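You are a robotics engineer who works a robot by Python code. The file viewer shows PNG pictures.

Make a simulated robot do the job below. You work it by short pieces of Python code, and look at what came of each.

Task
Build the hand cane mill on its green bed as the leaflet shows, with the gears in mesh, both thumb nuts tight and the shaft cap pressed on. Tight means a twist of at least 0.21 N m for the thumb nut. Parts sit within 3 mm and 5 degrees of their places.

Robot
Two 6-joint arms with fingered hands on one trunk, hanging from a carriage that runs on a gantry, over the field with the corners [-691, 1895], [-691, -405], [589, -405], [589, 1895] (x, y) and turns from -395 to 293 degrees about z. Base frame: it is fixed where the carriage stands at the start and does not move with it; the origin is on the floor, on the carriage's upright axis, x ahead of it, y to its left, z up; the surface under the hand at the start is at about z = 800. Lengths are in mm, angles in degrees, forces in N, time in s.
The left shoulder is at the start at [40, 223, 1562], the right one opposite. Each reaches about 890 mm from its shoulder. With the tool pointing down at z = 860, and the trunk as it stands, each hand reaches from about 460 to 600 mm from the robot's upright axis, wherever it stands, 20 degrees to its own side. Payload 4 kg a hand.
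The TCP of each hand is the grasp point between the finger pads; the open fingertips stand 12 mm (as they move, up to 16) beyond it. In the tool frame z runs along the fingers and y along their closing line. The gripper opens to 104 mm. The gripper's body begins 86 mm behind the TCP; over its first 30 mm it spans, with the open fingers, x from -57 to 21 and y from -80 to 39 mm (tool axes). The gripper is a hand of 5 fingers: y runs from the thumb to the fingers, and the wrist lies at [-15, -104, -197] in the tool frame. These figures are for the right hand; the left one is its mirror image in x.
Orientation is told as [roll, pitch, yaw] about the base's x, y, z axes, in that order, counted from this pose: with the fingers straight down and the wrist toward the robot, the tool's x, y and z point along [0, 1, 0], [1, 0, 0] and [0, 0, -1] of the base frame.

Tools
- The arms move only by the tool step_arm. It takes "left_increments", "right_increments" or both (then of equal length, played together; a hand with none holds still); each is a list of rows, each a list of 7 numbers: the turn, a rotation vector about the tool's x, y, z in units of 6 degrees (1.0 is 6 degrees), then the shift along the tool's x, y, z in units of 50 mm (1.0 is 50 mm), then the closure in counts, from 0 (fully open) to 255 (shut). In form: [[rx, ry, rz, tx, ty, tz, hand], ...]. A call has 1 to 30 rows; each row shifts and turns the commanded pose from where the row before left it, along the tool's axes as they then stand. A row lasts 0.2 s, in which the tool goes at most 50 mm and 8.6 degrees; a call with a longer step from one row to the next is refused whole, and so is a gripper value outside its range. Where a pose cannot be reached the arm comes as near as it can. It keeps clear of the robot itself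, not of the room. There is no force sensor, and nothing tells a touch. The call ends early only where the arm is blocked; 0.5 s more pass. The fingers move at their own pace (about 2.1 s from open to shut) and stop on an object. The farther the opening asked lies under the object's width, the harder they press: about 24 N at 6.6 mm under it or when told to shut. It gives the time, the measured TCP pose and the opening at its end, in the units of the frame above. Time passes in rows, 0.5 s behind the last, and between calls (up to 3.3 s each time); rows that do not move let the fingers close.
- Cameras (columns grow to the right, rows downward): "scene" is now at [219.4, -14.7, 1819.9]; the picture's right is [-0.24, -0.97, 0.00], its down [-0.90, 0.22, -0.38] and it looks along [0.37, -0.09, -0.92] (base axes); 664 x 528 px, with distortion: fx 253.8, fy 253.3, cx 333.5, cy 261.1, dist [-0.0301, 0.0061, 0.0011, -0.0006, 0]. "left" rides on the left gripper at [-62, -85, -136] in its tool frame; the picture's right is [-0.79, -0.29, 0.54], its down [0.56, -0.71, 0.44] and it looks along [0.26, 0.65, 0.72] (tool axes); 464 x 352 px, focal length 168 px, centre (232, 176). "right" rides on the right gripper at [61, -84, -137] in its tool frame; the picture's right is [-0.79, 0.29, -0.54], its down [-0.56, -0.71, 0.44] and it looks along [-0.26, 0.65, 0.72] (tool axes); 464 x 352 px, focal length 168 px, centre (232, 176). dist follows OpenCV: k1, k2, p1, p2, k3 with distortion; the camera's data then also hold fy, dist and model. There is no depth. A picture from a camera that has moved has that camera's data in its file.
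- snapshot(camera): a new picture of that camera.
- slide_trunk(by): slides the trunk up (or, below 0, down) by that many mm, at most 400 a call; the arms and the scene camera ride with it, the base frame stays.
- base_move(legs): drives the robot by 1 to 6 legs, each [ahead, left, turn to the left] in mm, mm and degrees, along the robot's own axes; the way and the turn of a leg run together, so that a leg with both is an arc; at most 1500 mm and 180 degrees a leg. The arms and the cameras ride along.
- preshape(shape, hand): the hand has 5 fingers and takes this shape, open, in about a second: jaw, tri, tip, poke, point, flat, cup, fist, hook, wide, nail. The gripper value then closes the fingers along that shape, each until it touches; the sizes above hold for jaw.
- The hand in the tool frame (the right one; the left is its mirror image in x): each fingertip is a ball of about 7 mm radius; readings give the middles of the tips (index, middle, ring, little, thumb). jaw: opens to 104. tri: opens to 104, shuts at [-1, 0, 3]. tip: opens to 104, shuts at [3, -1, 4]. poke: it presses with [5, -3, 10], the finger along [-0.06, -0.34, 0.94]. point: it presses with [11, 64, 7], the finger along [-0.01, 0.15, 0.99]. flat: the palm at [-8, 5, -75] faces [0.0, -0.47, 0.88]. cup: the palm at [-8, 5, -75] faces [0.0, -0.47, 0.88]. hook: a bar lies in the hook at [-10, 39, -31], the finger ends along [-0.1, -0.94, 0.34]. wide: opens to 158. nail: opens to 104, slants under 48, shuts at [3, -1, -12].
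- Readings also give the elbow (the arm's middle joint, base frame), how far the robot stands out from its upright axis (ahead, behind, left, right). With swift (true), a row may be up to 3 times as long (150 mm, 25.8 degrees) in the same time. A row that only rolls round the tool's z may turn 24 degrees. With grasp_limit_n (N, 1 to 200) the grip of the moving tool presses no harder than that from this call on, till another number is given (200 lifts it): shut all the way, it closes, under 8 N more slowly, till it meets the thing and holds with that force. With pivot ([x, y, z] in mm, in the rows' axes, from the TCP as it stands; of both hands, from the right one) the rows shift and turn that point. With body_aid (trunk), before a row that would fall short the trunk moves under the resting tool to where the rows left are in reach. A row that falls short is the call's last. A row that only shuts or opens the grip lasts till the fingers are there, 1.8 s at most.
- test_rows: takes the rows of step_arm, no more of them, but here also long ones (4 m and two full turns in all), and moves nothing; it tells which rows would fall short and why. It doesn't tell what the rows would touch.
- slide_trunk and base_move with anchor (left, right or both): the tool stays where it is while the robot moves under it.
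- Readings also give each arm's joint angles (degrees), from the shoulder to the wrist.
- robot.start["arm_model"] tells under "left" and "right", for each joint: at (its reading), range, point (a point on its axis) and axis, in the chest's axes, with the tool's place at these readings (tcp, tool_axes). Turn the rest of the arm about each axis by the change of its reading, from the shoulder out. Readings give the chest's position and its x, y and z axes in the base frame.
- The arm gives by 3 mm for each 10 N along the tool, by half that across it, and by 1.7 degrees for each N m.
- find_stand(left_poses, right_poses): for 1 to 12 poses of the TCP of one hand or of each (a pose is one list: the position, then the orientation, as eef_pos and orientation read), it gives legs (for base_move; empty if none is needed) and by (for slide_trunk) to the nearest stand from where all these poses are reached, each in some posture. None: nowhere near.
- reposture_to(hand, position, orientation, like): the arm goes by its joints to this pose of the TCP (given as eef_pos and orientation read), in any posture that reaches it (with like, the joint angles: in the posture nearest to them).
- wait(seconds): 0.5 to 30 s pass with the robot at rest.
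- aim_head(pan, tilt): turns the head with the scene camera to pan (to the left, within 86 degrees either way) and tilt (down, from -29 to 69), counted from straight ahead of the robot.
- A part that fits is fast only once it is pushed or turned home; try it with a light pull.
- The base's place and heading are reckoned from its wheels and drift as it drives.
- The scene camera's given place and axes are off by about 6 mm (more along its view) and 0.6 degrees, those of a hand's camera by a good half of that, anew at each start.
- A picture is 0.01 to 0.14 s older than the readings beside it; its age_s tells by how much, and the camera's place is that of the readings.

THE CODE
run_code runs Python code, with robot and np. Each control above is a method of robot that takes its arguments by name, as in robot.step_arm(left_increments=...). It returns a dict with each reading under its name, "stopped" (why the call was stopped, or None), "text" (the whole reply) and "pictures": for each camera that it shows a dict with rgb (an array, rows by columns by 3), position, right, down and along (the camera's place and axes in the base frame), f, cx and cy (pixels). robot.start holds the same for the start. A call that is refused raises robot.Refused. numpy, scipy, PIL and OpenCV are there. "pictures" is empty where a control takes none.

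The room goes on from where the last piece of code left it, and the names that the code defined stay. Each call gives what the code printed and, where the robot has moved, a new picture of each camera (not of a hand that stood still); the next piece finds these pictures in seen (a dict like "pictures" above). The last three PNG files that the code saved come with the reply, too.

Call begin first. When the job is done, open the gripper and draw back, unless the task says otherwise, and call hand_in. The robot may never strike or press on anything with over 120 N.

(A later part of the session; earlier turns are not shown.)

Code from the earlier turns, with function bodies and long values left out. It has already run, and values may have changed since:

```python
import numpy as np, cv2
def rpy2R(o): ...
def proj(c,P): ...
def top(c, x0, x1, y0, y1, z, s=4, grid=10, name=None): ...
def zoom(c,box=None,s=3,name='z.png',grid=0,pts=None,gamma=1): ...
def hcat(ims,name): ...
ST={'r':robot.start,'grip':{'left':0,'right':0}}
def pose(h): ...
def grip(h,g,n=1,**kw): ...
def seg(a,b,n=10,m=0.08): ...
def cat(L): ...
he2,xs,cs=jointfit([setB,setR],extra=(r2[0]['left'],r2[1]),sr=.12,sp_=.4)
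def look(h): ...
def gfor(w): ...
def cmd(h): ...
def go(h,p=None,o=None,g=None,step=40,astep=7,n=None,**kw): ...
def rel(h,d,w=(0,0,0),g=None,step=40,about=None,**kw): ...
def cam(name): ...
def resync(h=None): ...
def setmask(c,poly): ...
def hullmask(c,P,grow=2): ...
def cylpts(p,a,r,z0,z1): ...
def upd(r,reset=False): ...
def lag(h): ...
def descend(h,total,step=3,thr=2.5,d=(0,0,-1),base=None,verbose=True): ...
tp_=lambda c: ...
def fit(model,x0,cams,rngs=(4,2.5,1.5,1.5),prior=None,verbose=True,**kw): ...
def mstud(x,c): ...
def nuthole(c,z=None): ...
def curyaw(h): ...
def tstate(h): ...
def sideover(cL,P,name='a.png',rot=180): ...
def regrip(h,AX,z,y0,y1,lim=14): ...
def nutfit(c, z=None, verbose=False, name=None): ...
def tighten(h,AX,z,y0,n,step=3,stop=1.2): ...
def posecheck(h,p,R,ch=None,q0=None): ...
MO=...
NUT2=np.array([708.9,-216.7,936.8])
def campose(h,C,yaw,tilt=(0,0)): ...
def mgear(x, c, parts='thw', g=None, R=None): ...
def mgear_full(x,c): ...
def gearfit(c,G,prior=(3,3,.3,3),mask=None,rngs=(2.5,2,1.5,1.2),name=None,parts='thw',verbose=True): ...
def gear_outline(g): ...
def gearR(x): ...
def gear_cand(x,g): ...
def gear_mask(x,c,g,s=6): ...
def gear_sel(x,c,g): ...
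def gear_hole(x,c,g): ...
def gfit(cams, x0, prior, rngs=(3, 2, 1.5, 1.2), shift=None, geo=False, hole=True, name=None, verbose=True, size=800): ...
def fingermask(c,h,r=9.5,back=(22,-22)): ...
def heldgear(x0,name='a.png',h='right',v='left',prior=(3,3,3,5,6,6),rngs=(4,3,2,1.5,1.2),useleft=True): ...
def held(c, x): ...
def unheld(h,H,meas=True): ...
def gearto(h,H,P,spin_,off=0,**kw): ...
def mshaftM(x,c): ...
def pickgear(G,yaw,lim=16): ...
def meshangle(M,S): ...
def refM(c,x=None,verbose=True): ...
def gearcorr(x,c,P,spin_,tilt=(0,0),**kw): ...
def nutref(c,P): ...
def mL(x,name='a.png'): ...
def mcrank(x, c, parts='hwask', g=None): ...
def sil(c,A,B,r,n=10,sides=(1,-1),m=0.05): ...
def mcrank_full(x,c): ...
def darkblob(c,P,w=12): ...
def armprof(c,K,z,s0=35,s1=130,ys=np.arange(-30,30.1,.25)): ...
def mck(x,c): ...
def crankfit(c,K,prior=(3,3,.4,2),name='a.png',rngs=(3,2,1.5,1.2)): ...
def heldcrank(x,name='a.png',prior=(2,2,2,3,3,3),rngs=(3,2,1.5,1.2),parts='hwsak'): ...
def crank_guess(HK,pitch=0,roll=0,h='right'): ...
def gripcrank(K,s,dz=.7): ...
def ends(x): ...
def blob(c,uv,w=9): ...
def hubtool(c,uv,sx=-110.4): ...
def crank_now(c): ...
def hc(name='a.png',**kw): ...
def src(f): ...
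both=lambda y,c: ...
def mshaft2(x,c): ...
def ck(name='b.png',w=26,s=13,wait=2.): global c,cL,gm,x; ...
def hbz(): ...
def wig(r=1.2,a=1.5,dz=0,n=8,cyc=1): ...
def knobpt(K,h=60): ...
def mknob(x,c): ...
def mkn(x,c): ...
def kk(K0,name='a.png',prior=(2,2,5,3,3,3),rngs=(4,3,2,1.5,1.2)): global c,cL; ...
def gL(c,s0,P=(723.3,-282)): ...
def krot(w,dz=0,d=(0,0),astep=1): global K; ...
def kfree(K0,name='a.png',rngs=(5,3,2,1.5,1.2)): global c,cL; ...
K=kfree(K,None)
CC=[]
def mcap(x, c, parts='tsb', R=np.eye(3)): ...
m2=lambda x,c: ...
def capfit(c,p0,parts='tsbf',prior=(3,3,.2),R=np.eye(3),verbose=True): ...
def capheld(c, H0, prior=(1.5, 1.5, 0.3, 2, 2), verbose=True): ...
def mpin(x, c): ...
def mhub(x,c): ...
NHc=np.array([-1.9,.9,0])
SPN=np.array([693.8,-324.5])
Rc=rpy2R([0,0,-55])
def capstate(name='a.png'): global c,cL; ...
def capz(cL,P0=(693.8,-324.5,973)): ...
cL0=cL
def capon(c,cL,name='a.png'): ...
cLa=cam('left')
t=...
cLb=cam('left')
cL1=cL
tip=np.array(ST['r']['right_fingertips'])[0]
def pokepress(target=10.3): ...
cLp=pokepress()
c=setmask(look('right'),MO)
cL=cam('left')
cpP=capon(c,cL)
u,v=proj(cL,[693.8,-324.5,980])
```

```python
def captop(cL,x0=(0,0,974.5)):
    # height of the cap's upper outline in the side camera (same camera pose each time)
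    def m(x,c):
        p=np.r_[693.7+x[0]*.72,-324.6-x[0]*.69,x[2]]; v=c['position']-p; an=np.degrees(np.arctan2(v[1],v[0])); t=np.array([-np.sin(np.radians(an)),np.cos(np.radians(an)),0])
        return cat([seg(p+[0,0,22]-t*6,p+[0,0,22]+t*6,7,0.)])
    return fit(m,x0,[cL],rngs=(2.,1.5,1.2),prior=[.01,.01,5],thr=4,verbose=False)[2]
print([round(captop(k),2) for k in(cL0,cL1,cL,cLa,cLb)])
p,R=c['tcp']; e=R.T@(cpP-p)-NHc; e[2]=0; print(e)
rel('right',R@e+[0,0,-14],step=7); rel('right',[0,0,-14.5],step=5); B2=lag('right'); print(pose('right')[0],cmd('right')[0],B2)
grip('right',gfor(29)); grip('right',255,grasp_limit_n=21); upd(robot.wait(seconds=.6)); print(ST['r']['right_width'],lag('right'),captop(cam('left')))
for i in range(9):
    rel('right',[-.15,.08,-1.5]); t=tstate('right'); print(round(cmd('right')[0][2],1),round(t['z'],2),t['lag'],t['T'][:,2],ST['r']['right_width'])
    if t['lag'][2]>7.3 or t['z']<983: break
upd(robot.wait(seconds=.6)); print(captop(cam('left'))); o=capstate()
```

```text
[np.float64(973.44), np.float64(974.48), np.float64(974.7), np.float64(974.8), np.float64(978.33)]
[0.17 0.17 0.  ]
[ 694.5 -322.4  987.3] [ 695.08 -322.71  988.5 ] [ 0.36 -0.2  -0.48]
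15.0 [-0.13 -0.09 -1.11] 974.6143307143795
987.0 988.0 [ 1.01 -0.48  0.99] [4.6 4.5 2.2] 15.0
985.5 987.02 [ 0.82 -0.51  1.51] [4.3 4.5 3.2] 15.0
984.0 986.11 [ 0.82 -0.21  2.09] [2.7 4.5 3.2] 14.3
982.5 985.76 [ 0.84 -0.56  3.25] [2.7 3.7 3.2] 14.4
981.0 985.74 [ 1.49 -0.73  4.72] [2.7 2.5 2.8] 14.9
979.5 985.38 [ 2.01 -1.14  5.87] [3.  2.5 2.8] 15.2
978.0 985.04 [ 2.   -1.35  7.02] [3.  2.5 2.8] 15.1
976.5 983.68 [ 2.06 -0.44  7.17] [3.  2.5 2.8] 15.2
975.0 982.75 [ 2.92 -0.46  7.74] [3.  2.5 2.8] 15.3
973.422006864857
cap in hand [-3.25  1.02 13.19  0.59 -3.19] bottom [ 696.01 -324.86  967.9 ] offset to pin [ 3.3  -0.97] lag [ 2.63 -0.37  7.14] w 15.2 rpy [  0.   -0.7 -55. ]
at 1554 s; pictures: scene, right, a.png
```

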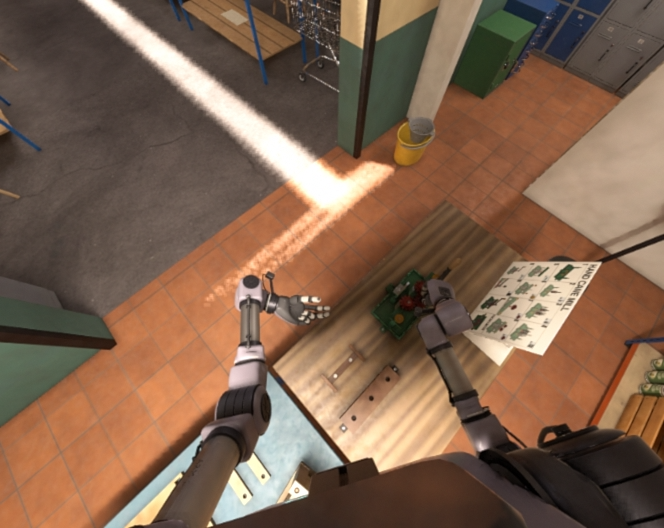

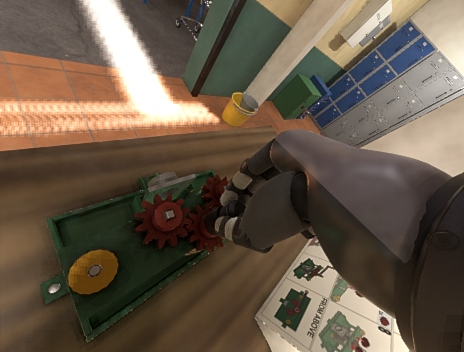

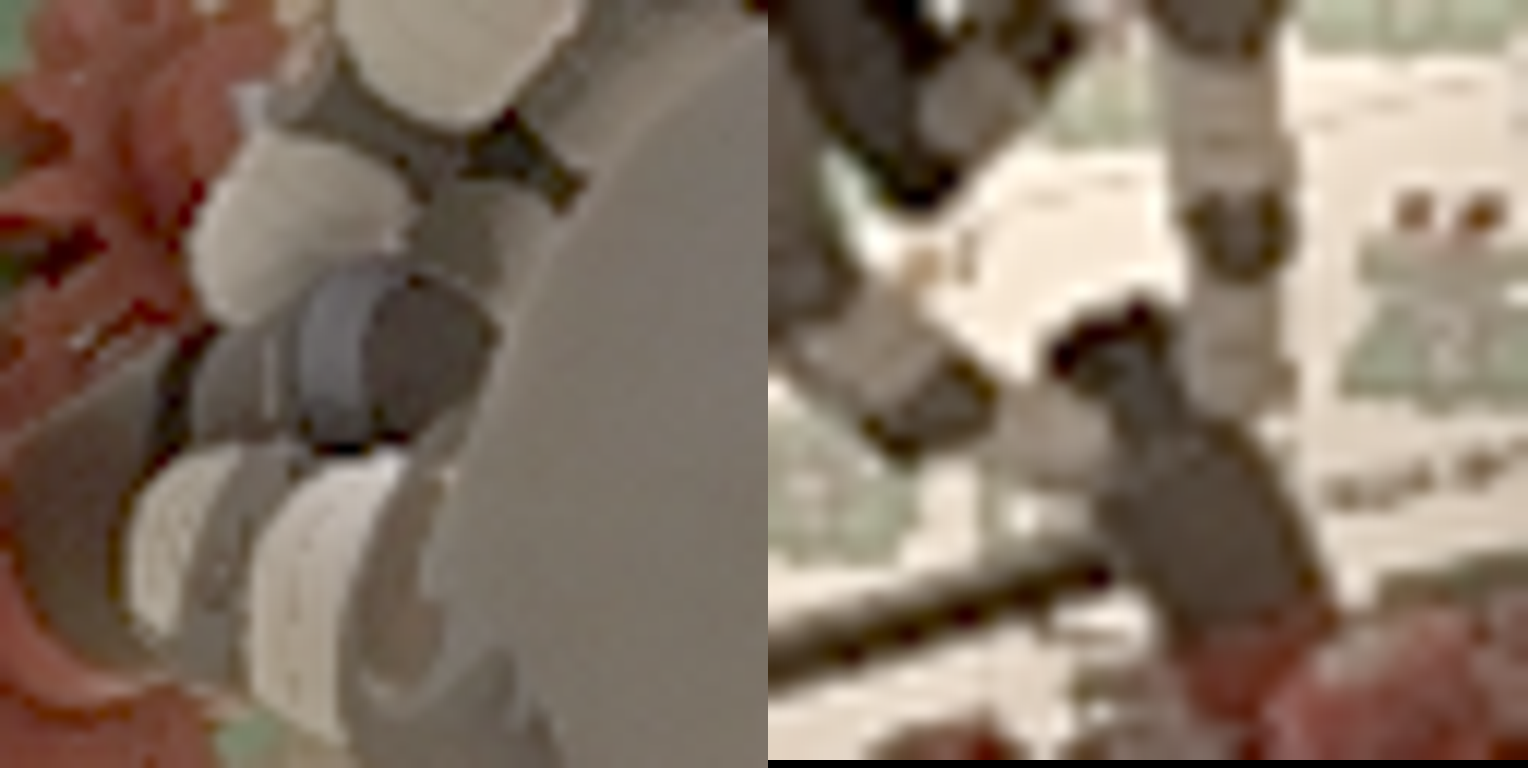

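```python
z0=None
for i in range(14):
    l=lag('right')[2]
    rel('right',[.15,-.08,1.5] if l>1.5 else [0,0,.8]); t=tstate('right'); ct=captop(cam('left'))
    print(round(cmd('right')[0][2],1),round(t['z'],2),t['lag'],t['T'][:,2],ST['r']['right_width'],'cap',round(ct,2))
    if t['lag'][2]<-1.5 or ct>976.5: break
```

```text
976.5 982.75 [ 2.63 -0.67  6.22] [1.7 2.5 2.8] 15.2 cap 973.3
978.0 983.15 [ 2.49 -0.59  5.13] [1.7 2.7 2.8] 15.1 cap 973.62
979.5 983.61 [ 2.4  -0.48  4.08] [3.1 3.5 2.8] 15.1 cap 973.41
981.0 983.9 [ 1.87 -0.13  2.87] [3.1 3.5 2.8] 14.8 cap 973.43
982.5 984.65 [ 1.97 -0.63  2.12] [3.1 3.5 2.8] 14.6 cap 973.42
984.0 985.16 [ 2.15 -0.25  1.13] [3.1 3.5 2.8] 14.2 cap 973.59
984.8 985.31 [ 1.41 -0.16  0.48] [3.1 3.5 2.8] 14.2 cap 973.7
985.6 984.92 [ 1.32 -0.16 -0.7 ] [3.1 3.5 2.8] 14.2 cap 973.72
986.4 985.24 [ 0.43 -0.67 -1.19] [3.1 3.5 2.8] 14.3 cap 973.62
987.2 984.65 [ 0.17 -0.45 -2.59] [3.1 3.5 2.8] 14.3 cap 973.75
at 1558 s; pictures: scene
```

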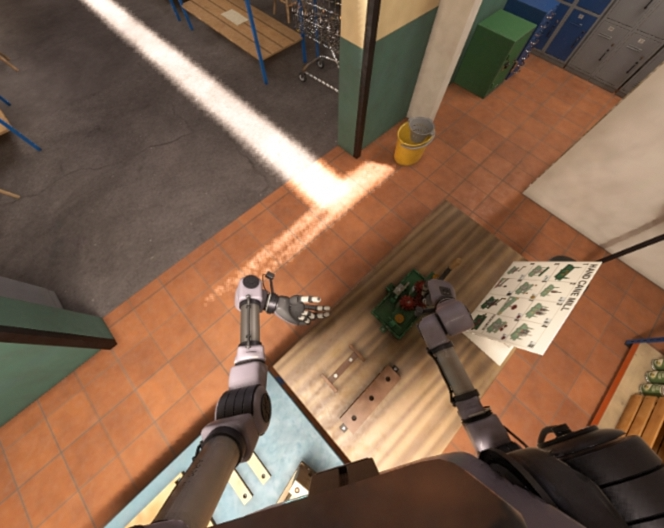

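```python
rel('right',[0,0,-2.4]); print(lag('right'),captop(cam('left')))
for i in range(5):
    rel('right',[-.15,.08,-1.5]); l=lag('right'); print(l,captop(cam('left')))
    if l[2]>5.5: break
upd(robot.wait(seconds=.5))
while lag('right')[2]>2.2: rel('right',[.1,-.05,1.2]); print(lag('right'))
print(captop(cam('left')))
grip('right',gfor(24),grasp_limit_n=200); grip('right',gfor(48))
rel('right',[0,0,36],step=7); upd(robot.wait(seconds=.5))
c=setmask(look('right'),MO); cL=cam('left'); cpP=capon(c,cL,'a.png'); print(cpP,captop(cL),pose('right')[0])
```

```text
[ 0.85 -0.39 -0.32] 973.938348174124
[ 1.12 -0.81  1.06] 973.6919227211862
[ 1.37 -0.66  2.03] 973.8191995856411
[ 0.91 -0.15  3.23] 973.8176506572256
[ 1.9  -0.63  5.09] 973.7079309980231
[ 1.94 -0.64  5.19] 973.8006552520827
[ 1.93 -0.59  4.41]
[ 1.78 -0.79  3.72]
[ 1.47 -0.64  2.89]
[ 0.73 -0.51  1.81]
973.6797823854967
fit [  0.07  -0.03 975.89] sd [0.1  0.19 0.33] n [45] med 0.33
[ 693.26 -325.2   975.89] 973.9563916587027 [ 694.4 -322.4 1017.4]
at 1568 s; pictures: scene, right, a.png
```

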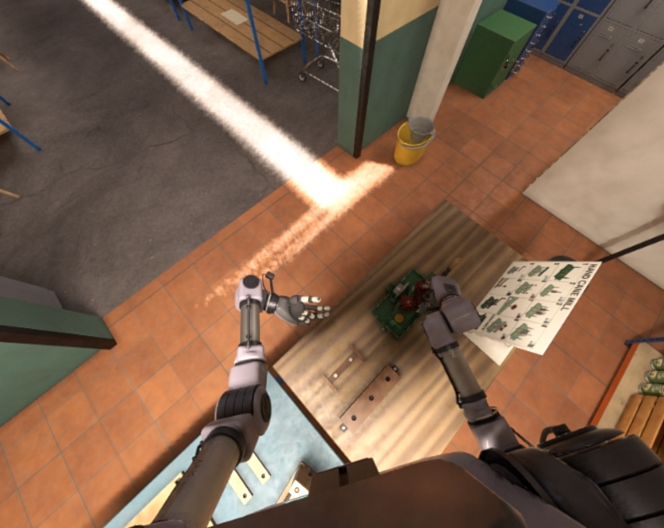

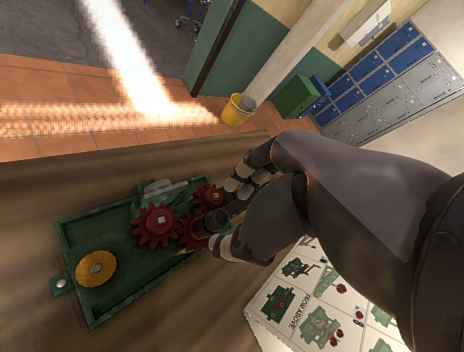

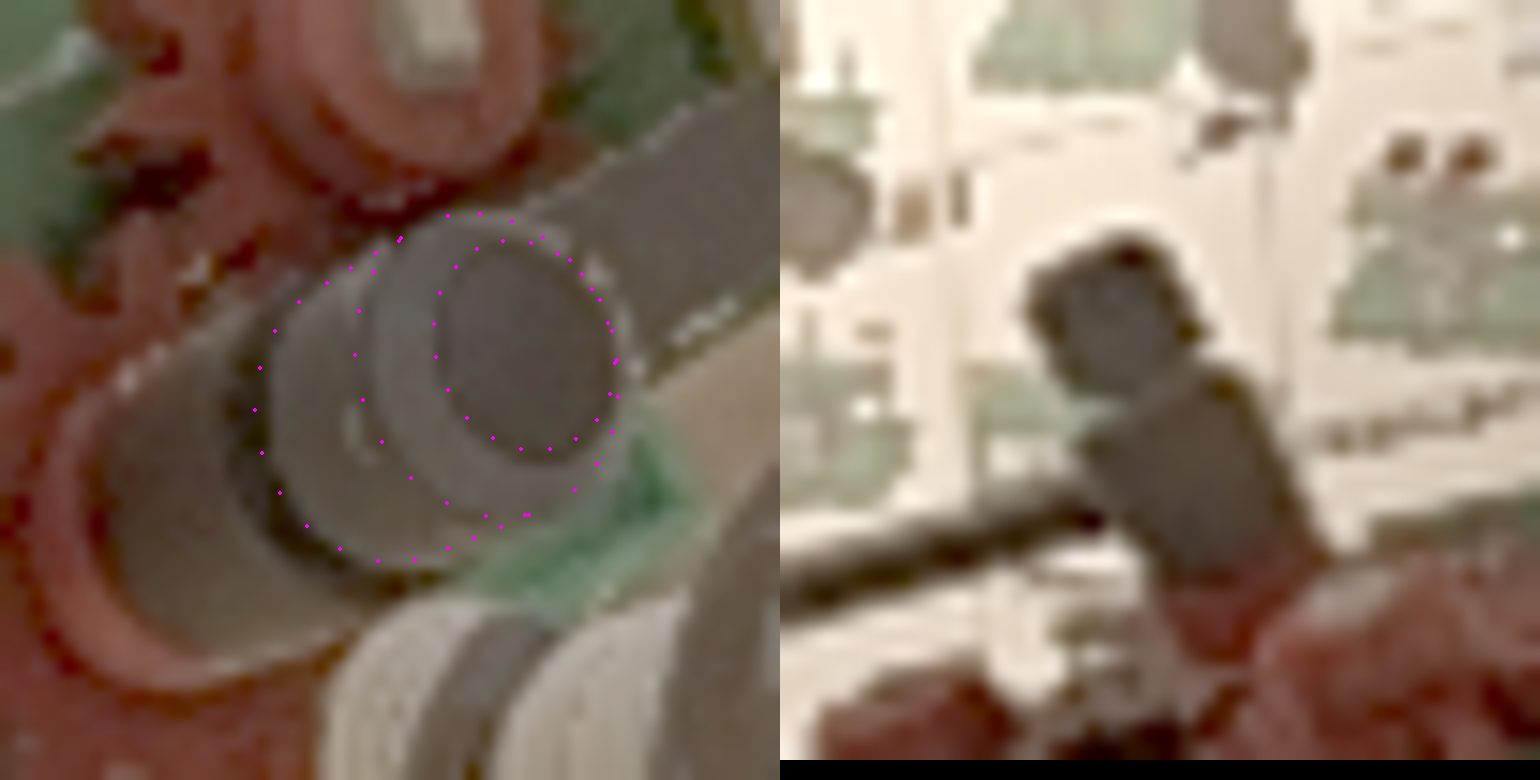

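```python
rel('right',[0,0,45],step=12)
go('right',[693,-324,1062],rpy2R([0,0,-110]),step=15,astep=7)
go('right',[680,-310,1062],rpy2R([0,0,-150]),step=15,astep=7); upd(robot.wait(seconds=.5))
K=kfree(K,None); cF=c
zoom(c,(50,70,270,350),5,None,gamma=.55).save('a.png')
u,v=proj(cL,[715,-340,900]); zoom(cL,(u-62,v-62,u+62,v+62),9,None,gamma=.6).rotate(180).save('b.png')
cm=dict(c,mask=c['mask']|hullmask(c,np.r_[mcrank(K,c,'hs')[0],cylpts(np.r_[693.7,-324.6,0],np.array([0,0,1.]),12,970,997)],2)|hullmask(c,np.r_[mcrank(K,c,'a')[0],mcrank(K,c,'h')[0]],2))
G={}
for nm,P in(('M',(693.4,-324.5)),('L',(723.6,-282.3)),('R',(723.3,-368.3))):
    best=[]
    for s0 in(0,10,20):
        g=gfit([cm],[P[0],P[1],930.95,s0],[2,2,.05,6],hole=False,verbose=True)
    print(nm)
print(nutref(c,NUT2),nutref(c,np.array([709,-433,936.8])))
```

```text
fit [ 692.54 -326.16  970.98  -88.01    2.67   -1.1 ] sd [0.17 0.12 0.3  0.09 0.19 0.31] n [81, 77] med 0.2
droop 2.63 roll 1.19
gear [ 690.84 -324.99  930.95    7.23] sd [0.15 0.11 0.05 0.26] n [53] med 0.18 shifts 
gear [ 690.86 -324.99  930.95    7.27] sd [0.15 0.11 0.05 0.26] n [52] med 0.16 shifts 
gear [ 697.02 -325.05  930.95   17.89] sd [0.23 0.29 0.05 0.48] n [12] med 0.21 shifts 
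M
gear [ 723.3  -282.13  930.95   -3.71] sd [0.07 0.07 0.05 0.12] n [117] med 0.17 shifts 
gear [ 723.11 -286.46  930.95    7.97] sd [0.17 0.16 0.05 0.4 ] n [23] med 0.33 shifts 
gear [ 723.31 -282.14  930.95   26.31] sd [0.07 0.07 0.05 0.12] n [113] med 0.17 shifts 
L
gear [ 722.46 -368.06  930.94  -12.14] sd [0.08 0.11 0.05 0.17] n [88] med 0.29 shifts 
gear [ 722.88 -367.23  930.95   16.59] sd [0.07 0.09 0.05 0.14] n [94] med 0.22 shifts 
gear [ 722.85 -367.28  930.95   16.63] sd [0.08 0.09 0.05 0.15] n [95] med 0.23 shifts 
R
[ 708.33 -215.99] [ 708.7  -432.14]
at 1574 s; pictures: scene, right, a.png, b.png
```

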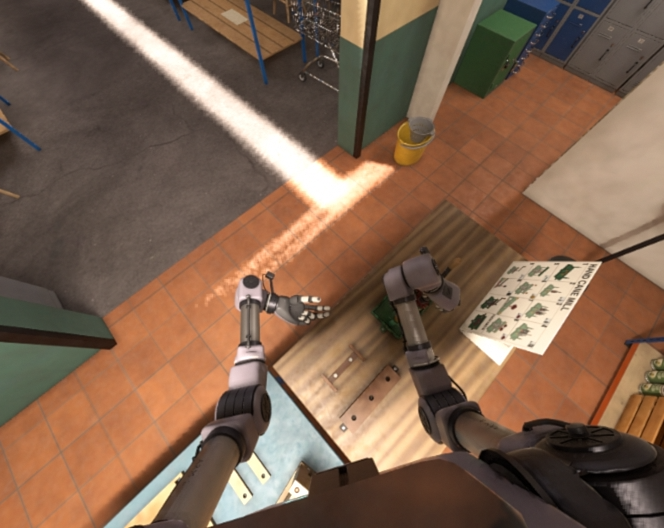

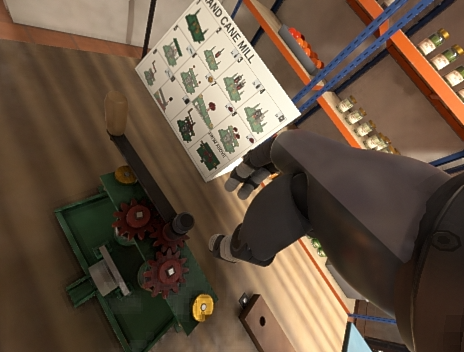

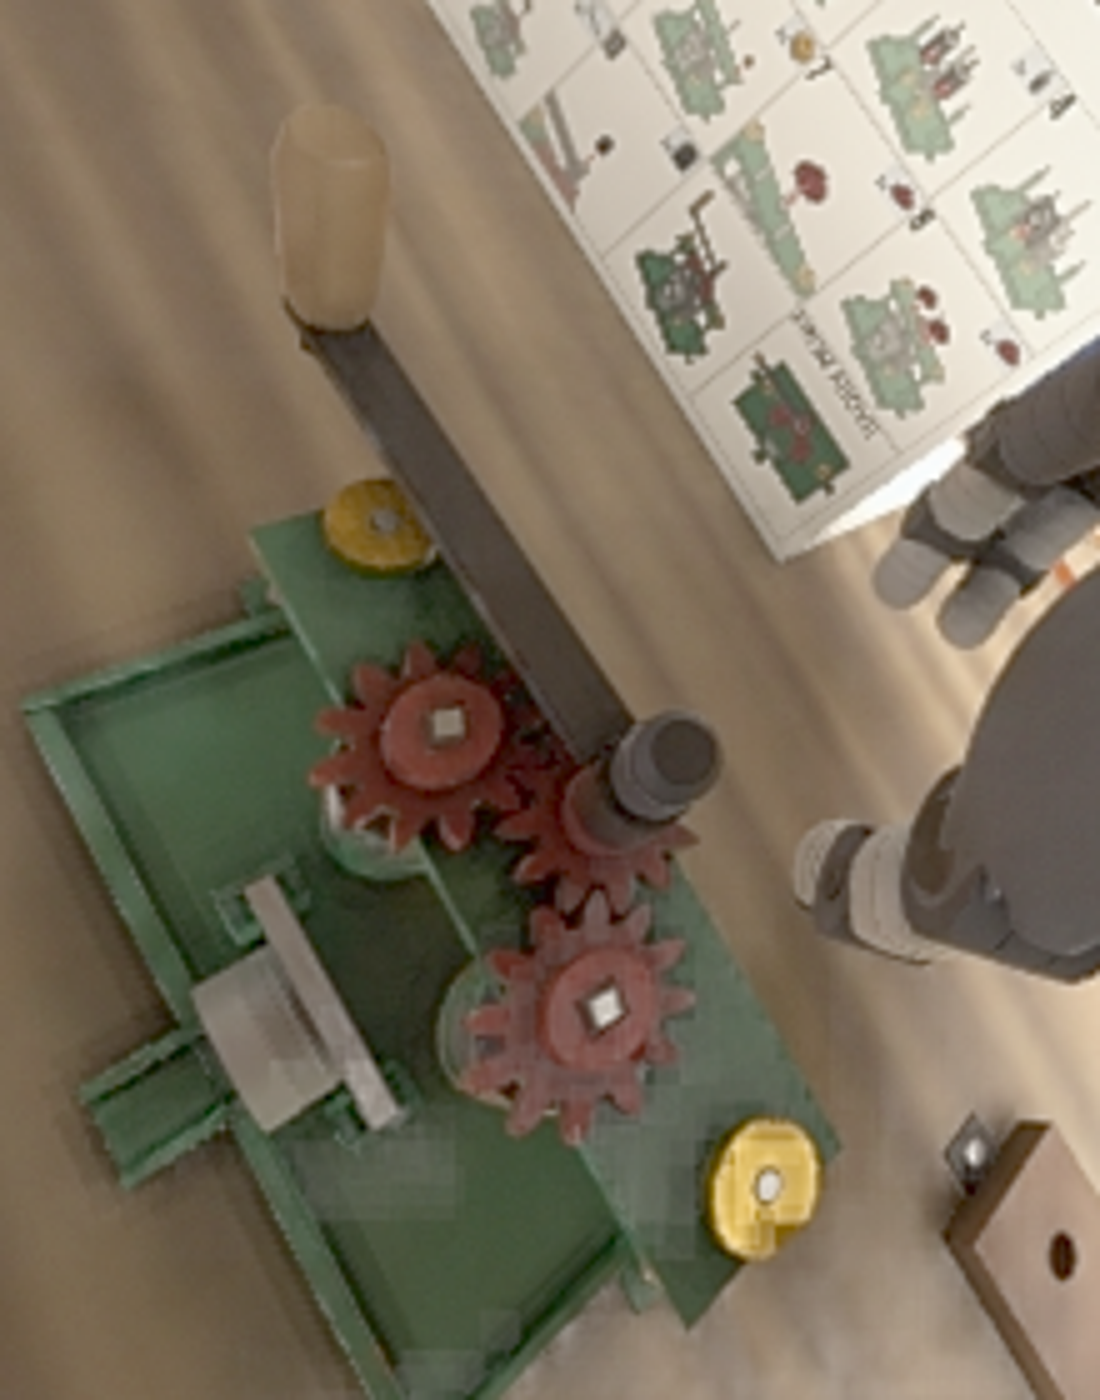

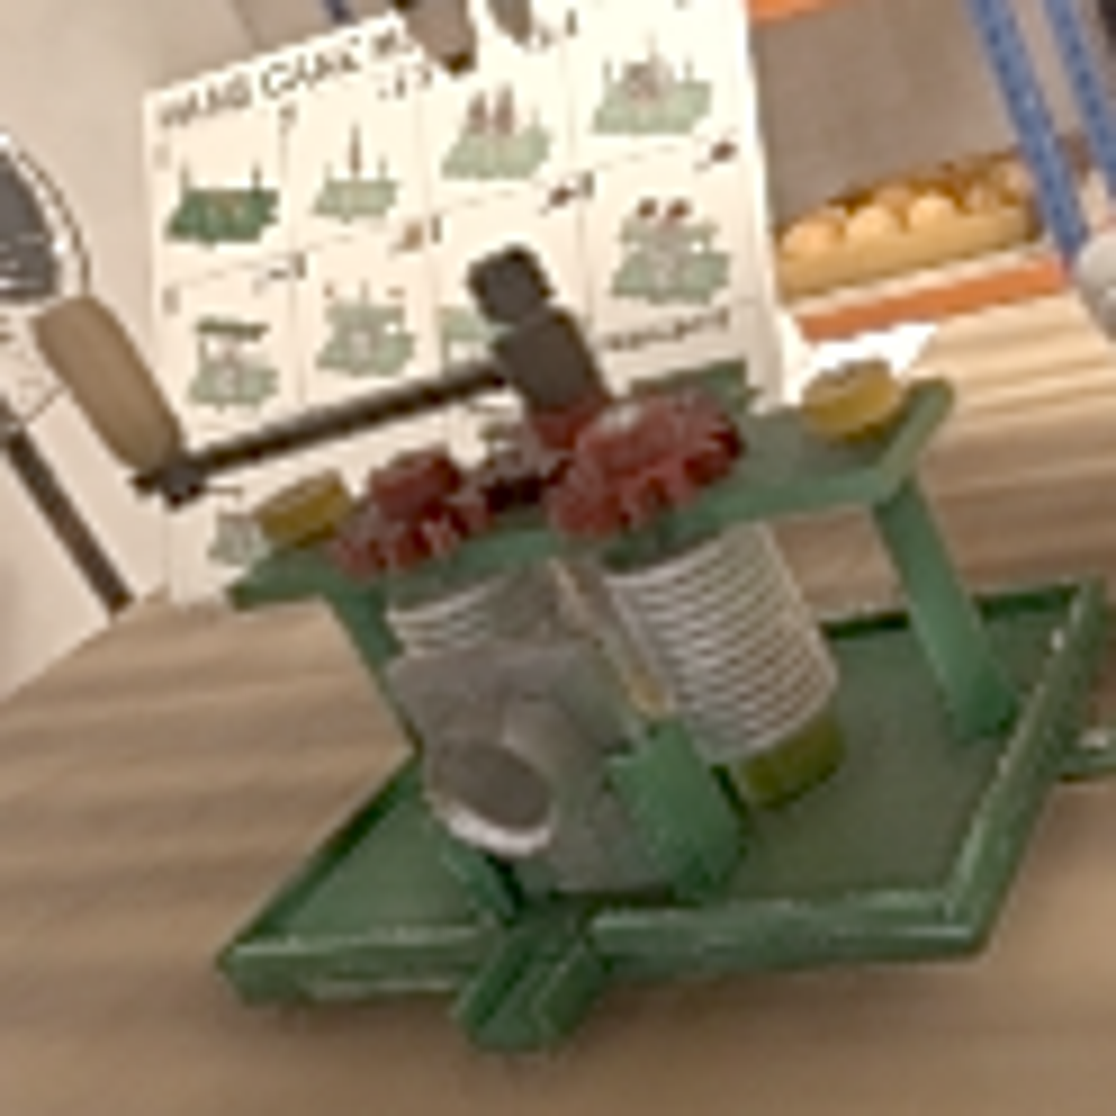

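```python
go('right',[680,-320,1066],rpy2R([0,0,-110]),step=15,astep=7)
go('right',[660,-330,1066],rpy2R([0,0,-75]),step=15,astep=7)
go('right',[590,-325,1040],step=20)
CD=[]
for P in([593,-332,930],[593,-332,895],[593,-332,870]):
    go('right',P,step=20); upd(robot.wait(seconds=.5)); CD.append(setmask(look('right'),MO))
hcat([zoom(cc,(40,0,280,170),4,None,gamma=.55) for cc in(CC[1],CD[2])],'a.png')
zoom(CD[1],(60,0,320,200),5,None,gamma=.55).save('b.png')
for cc in(CC[0],CD[0],CC[1],CD[2]):
    cm=dict(cc,mask=cc['mask']|hullmask(cc,np.r_[cylpts(np.r_[693.5,-324.6,0],np.array([0,0,1.]),14,944,997)],1))
    gfit([cm],[693.4,-324.5,930.95,4],[2,2,.05,5],hole=False); gfit([cm],[723.3,-282.2,930.95,26.2],[2,2,.05,5],hole=False)
```

```text
gear [ 693.34 -325.15  930.95    4.75] sd [0.07 0.08 0.05 0.15] n [60] med 0.17 shifts 
gear [ 723.54 -282.93  930.93   26.18] sd [0.06 0.04 0.05 0.08] n [88] med 0.2 shifts 
gear [ 693.41 -326.6   930.95    6.25] sd [0.07 0.08 0.05 0.15] n [57] med 0.15 shifts 
gear [ 724.48 -283.09  930.96   26.48] sd [0.06 0.04 0.05 0.07] n [92] med 0.21 shifts 
gear [ 694.   -323.08  930.95    5.33] sd [0.08 0.09 0.05 0.18] n [42] med 0.13 shifts 
gear [ 723.72 -280.92  930.93   26.47] sd [0.06 0.05 0.05 0.09] n [44] med 0.22 shifts 
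gear [ 694.19 -325.78  930.93    6.63] sd [0.07 0.09 0.05 0.16] n [37] med 0.22 shifts 
gear [ 724.99 -282.4   930.94   26.49] sd [0.07 0.06 0.05 0.09] n [39] med 0.18 shifts
at 1584 s; pictures: scene, right, a.png, b.png
```

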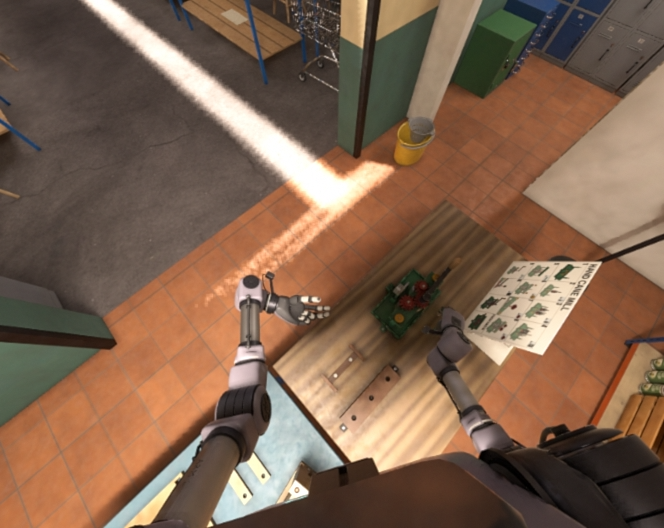

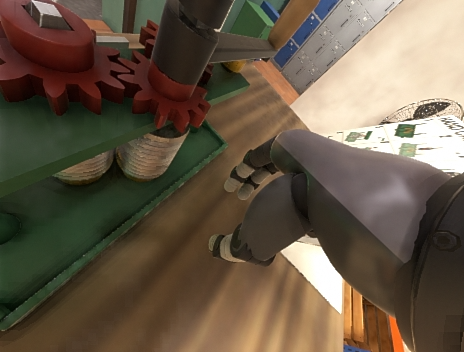

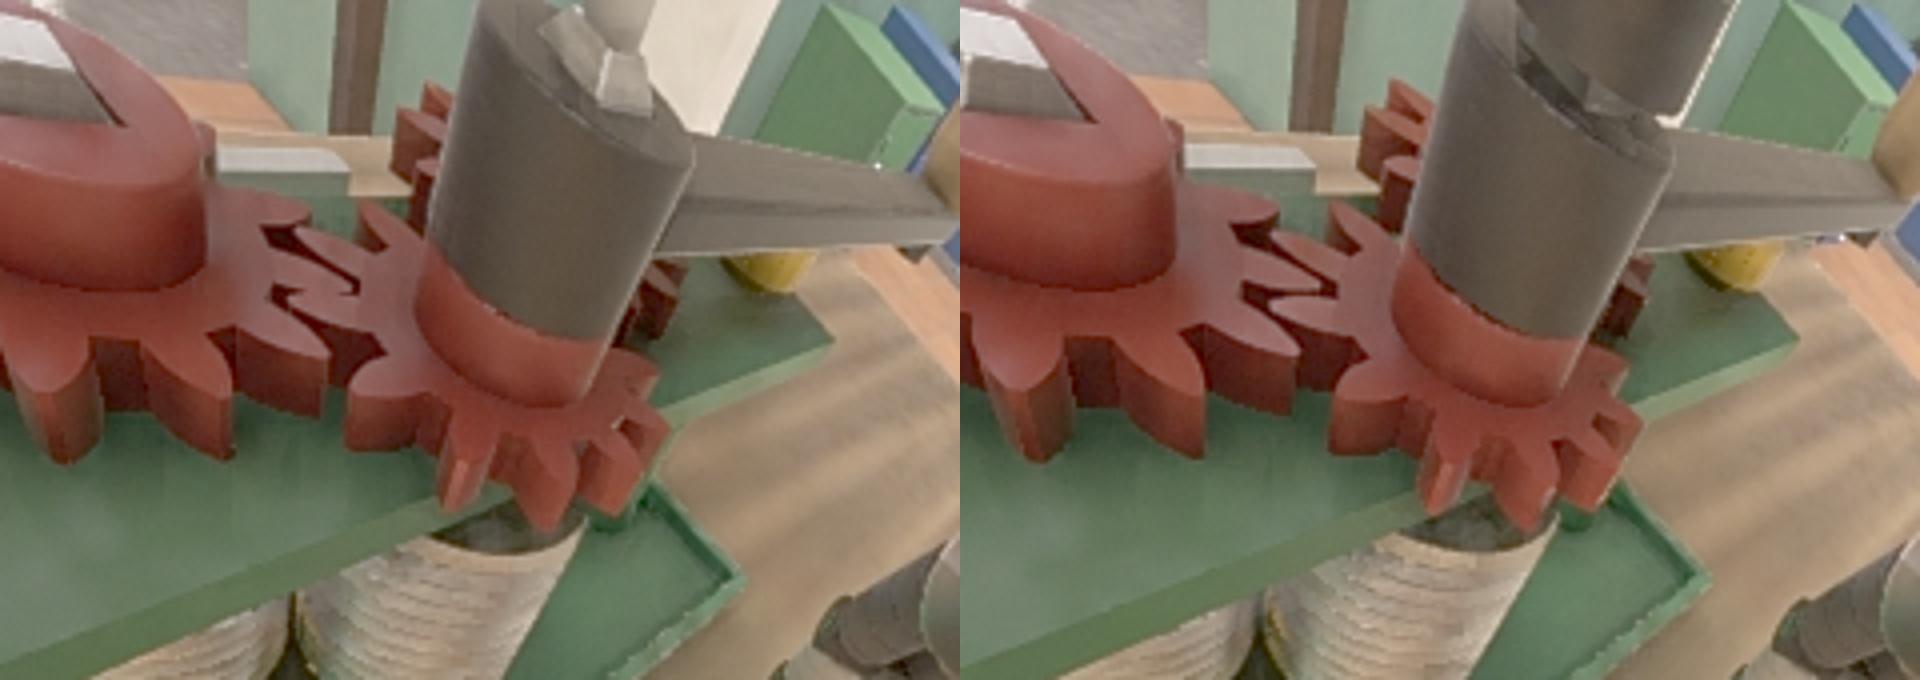

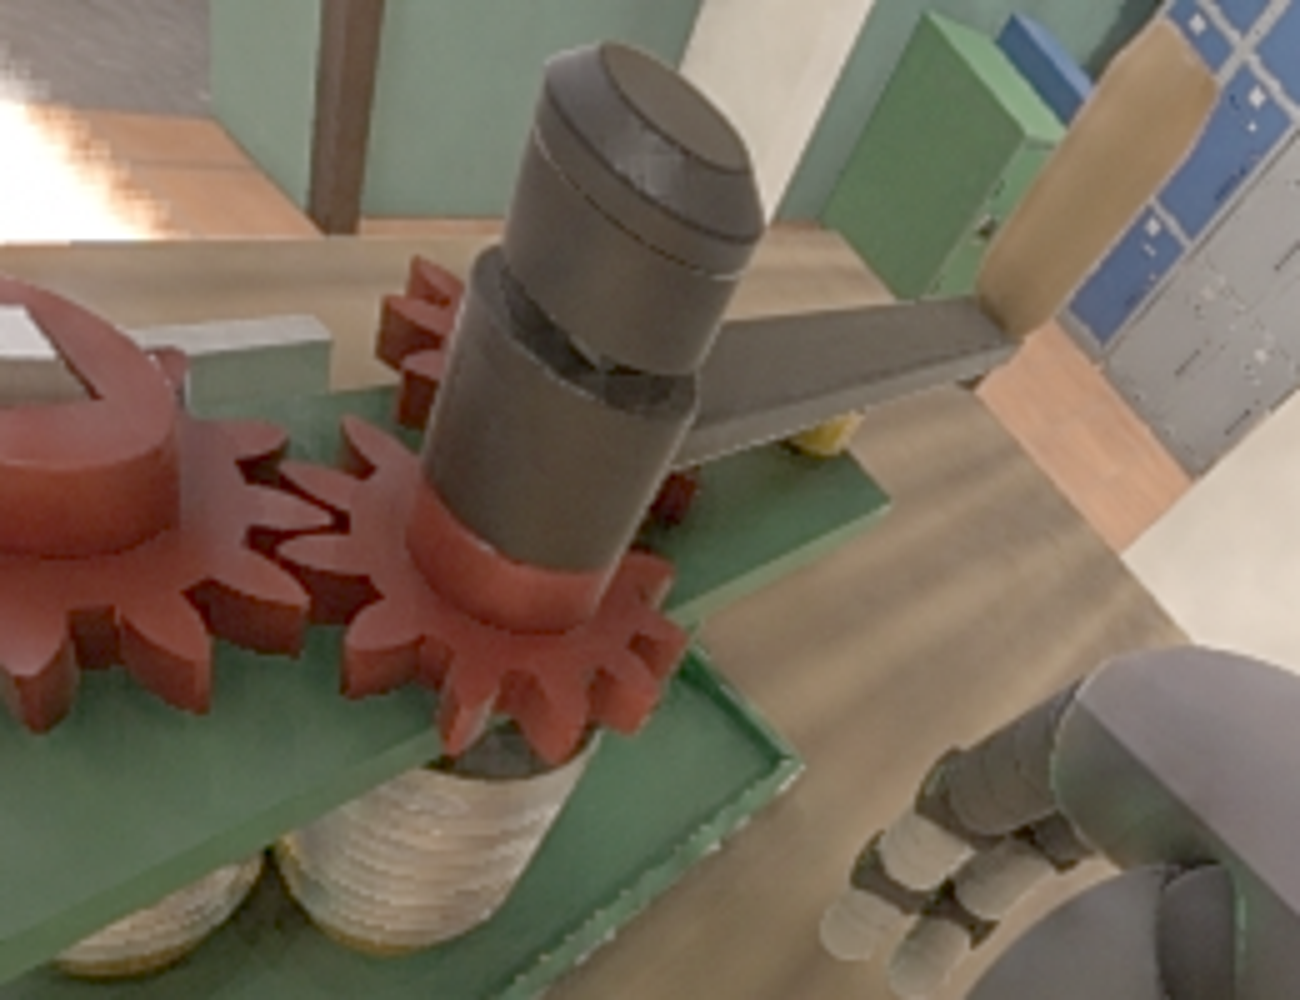

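```python
go('right',[590,-325,1040],step=20); go('right',[660,-330,1074],step=20)
go('right',[700,-400,1078],rpy2R([0,0,-130]),step=25,astep=6)
go('right',[690,-495,1078],rpy2R([0,0,180]),step=25,astep=6); resync(); grip('right',gfor(72))
K=kfree(np.r_[693,-324.5,970.2,-88.5,2.2,-.5],None)
if abs(K[3]+90)>.8:
    go('right',[690,-495,1050],rpy2R([0,0,180]),step=12,astep=2); go('right',[690,-495,1003],step=10)
    rel('right',[-14,0,0],step=2); rel('right',[-22,0,0],step=1.3)
    K=kfree(np.r_[K[:3],-94,1,-1.2],'a.png'); print(cmd('right')[0])
```

```text
fit [ 692.2  -326.42  970.69  -87.96    2.46   -0.74] sd [0.13 0.13 0.19 0.07 0.13 0.35] n [75, 78] med 0.18
droop 2.43 roll 0.82
fit [ 694.25 -324.77  971.27  -94.58    1.73   -2.32] sd [0.1  0.15 0.16 0.07 0.14 0.35] n [66, 77] med 0.22
droop 1.91 roll 2.18
[ 654. -495. 1003.]
at 1602 s; pictures: scene, right, a.png
```

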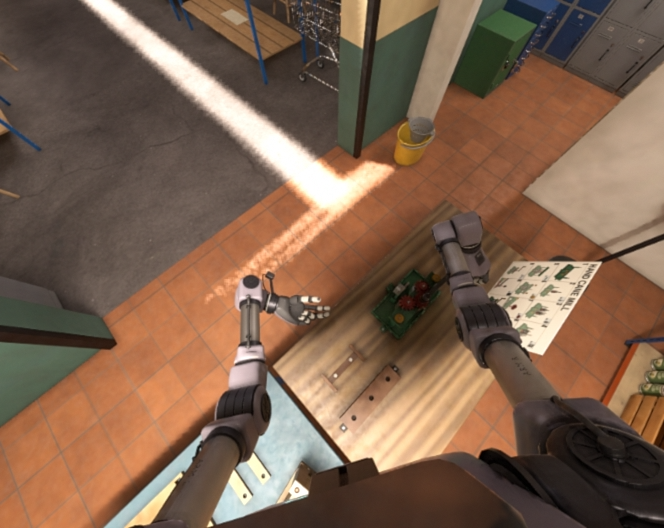

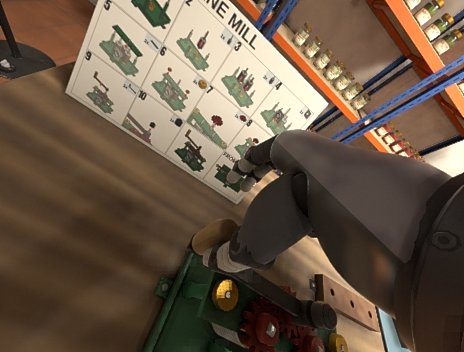

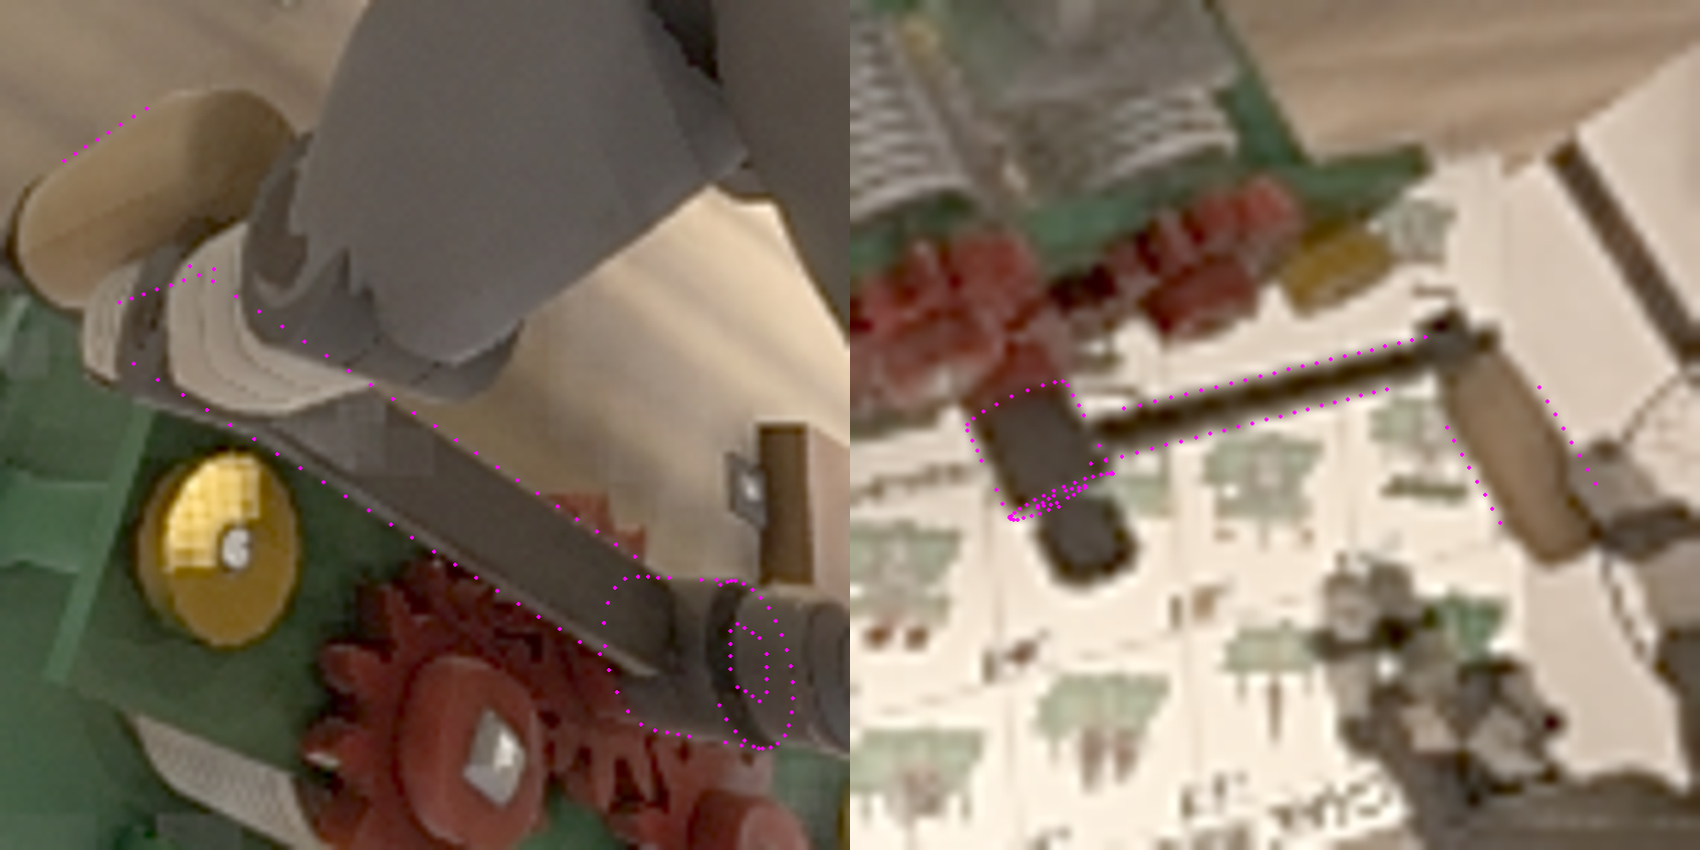

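```python
rel('right',[-3,0,0],step=1)
rel('right',[24,0,0],step=1.3); rel('right',[15,0,0],step=3); upd(robot.wait(seconds=1.5))
rel('right',[0,0,75],step=12); upd(robot.wait(seconds=1.))
K=kfree(np.r_[K[:3],-90,2.2,-.5],'a.png'); print(captop(cL))
```

```text
fit [ 692.61 -325.38  971.15  -90.18    2.74    1.09] sd [0.15 0.14 0.21 0.08 0.15 0.36] n [64, 76] med 0.19
droop 2.74 roll -1.1
973.9556383172813
at 1613 s; pictures: scene, right, a.png
```

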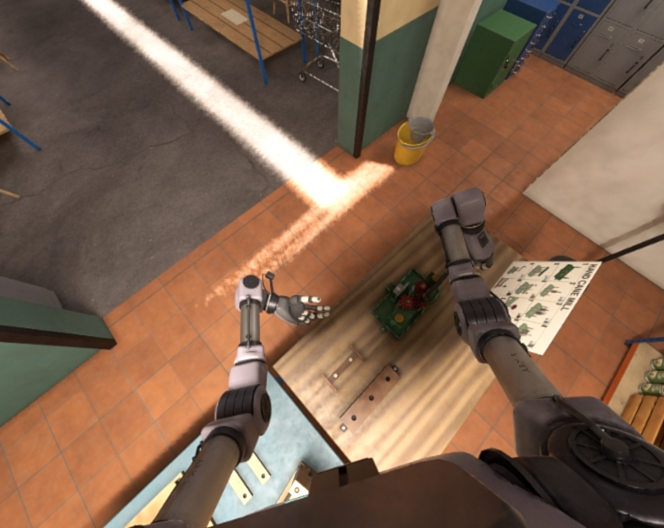

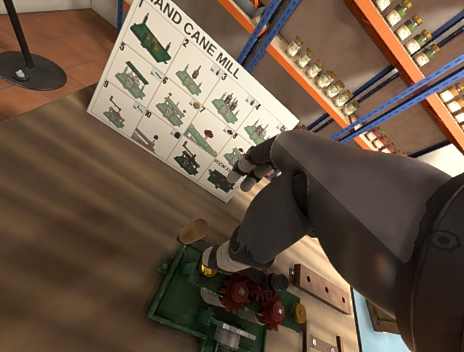

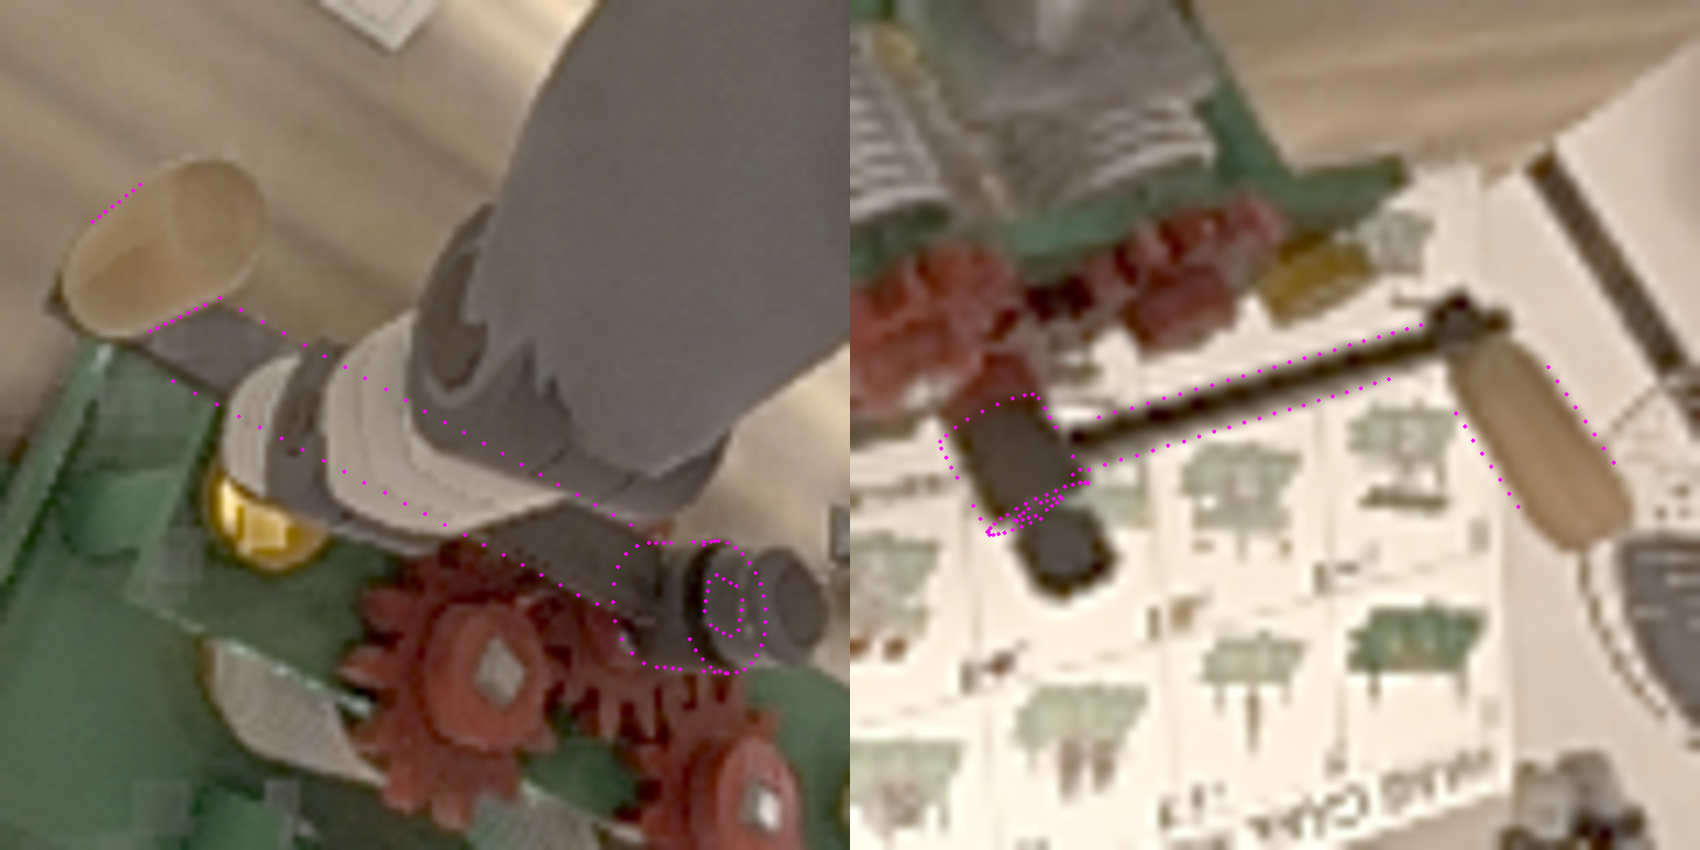

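```python
go('right',[700,-400,1100],rpy2R([0,0,-130]),step=25,astep=6)
go('right',[680,-390,1100],rpy2R([0,0,-110]),step=25,astep=6)
grip('right',0); upd(robot.wait(seconds=1))
c=look('right'); im=top(c,600,840,-540,-150,931,s=3,grid=None) if False else None
zoom(c,(60,150,300,352),5,None,gamma=.55).save('a.png')
q=posecheck('right',[660,-230,1150],rpy2R([0,0,-90]))
go('right',[660,-230,1150],rpy2R([0,0,-90]),step=25,astep=6)
grip('left',0)
upd(robot.wait(seconds=6))
cL=cam('left'); u,v=proj(cL,[715,-340,900]); zoom(cL,(u-62,v-62,u+62,v+62),8,None,gamma=.6).rotate(180).save('b.png')
cs=cam('scene'); zoom(cs,(260,190,610,500),3,None,gamma=.75).save('c.png')
print(captop(cL),ST['r']['right_width'],ST['r']['left_width'],ST['r']['right_eef_pos'],ST['r']['left_eef_pos'])
print(fit(lambda x,c:mcrank(x,c,'sak'),K,[cL],rngs=(2,1.5,1.2),prior=(.3,.3,1,2,1,1),thr=2))
```

```text
[ 660 -230 1150] [  0.   0. -90.] q [-25. -18. 135. -43. -82.  44.] e 0.0 leaf hand/arm 255 433 elbow [ 465.  111. 1251.]
Traceback (most recent call last):
  File "code294", line 7, in <module>
    go('right',[660,-230,1150],rpy2R([0,0,-90]),step=25,astep=6)
    ~~^^^^^^^^^^^^^^^^^^^^^^^^^^^^^^^^^^^^^^^^^^^^^^^^^^^^^^^^^^
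Short: right hand would fall short: row 6, 7 (row 6: the arm would meet the robot's body; short by 3.0 mm and 0.0 degrees; no clear posture reaches the last pose from here; it does with the tool turned by [15.0, 0.0, 0.0] degrees about the base axes; with body_aid the robot looks for a place from which the rows are in reach)
right fingertips at the last pose, as now bent (base frame): [[671.0, -289.0, 11
at 1624 s; pictures: scene, right, a.png
```

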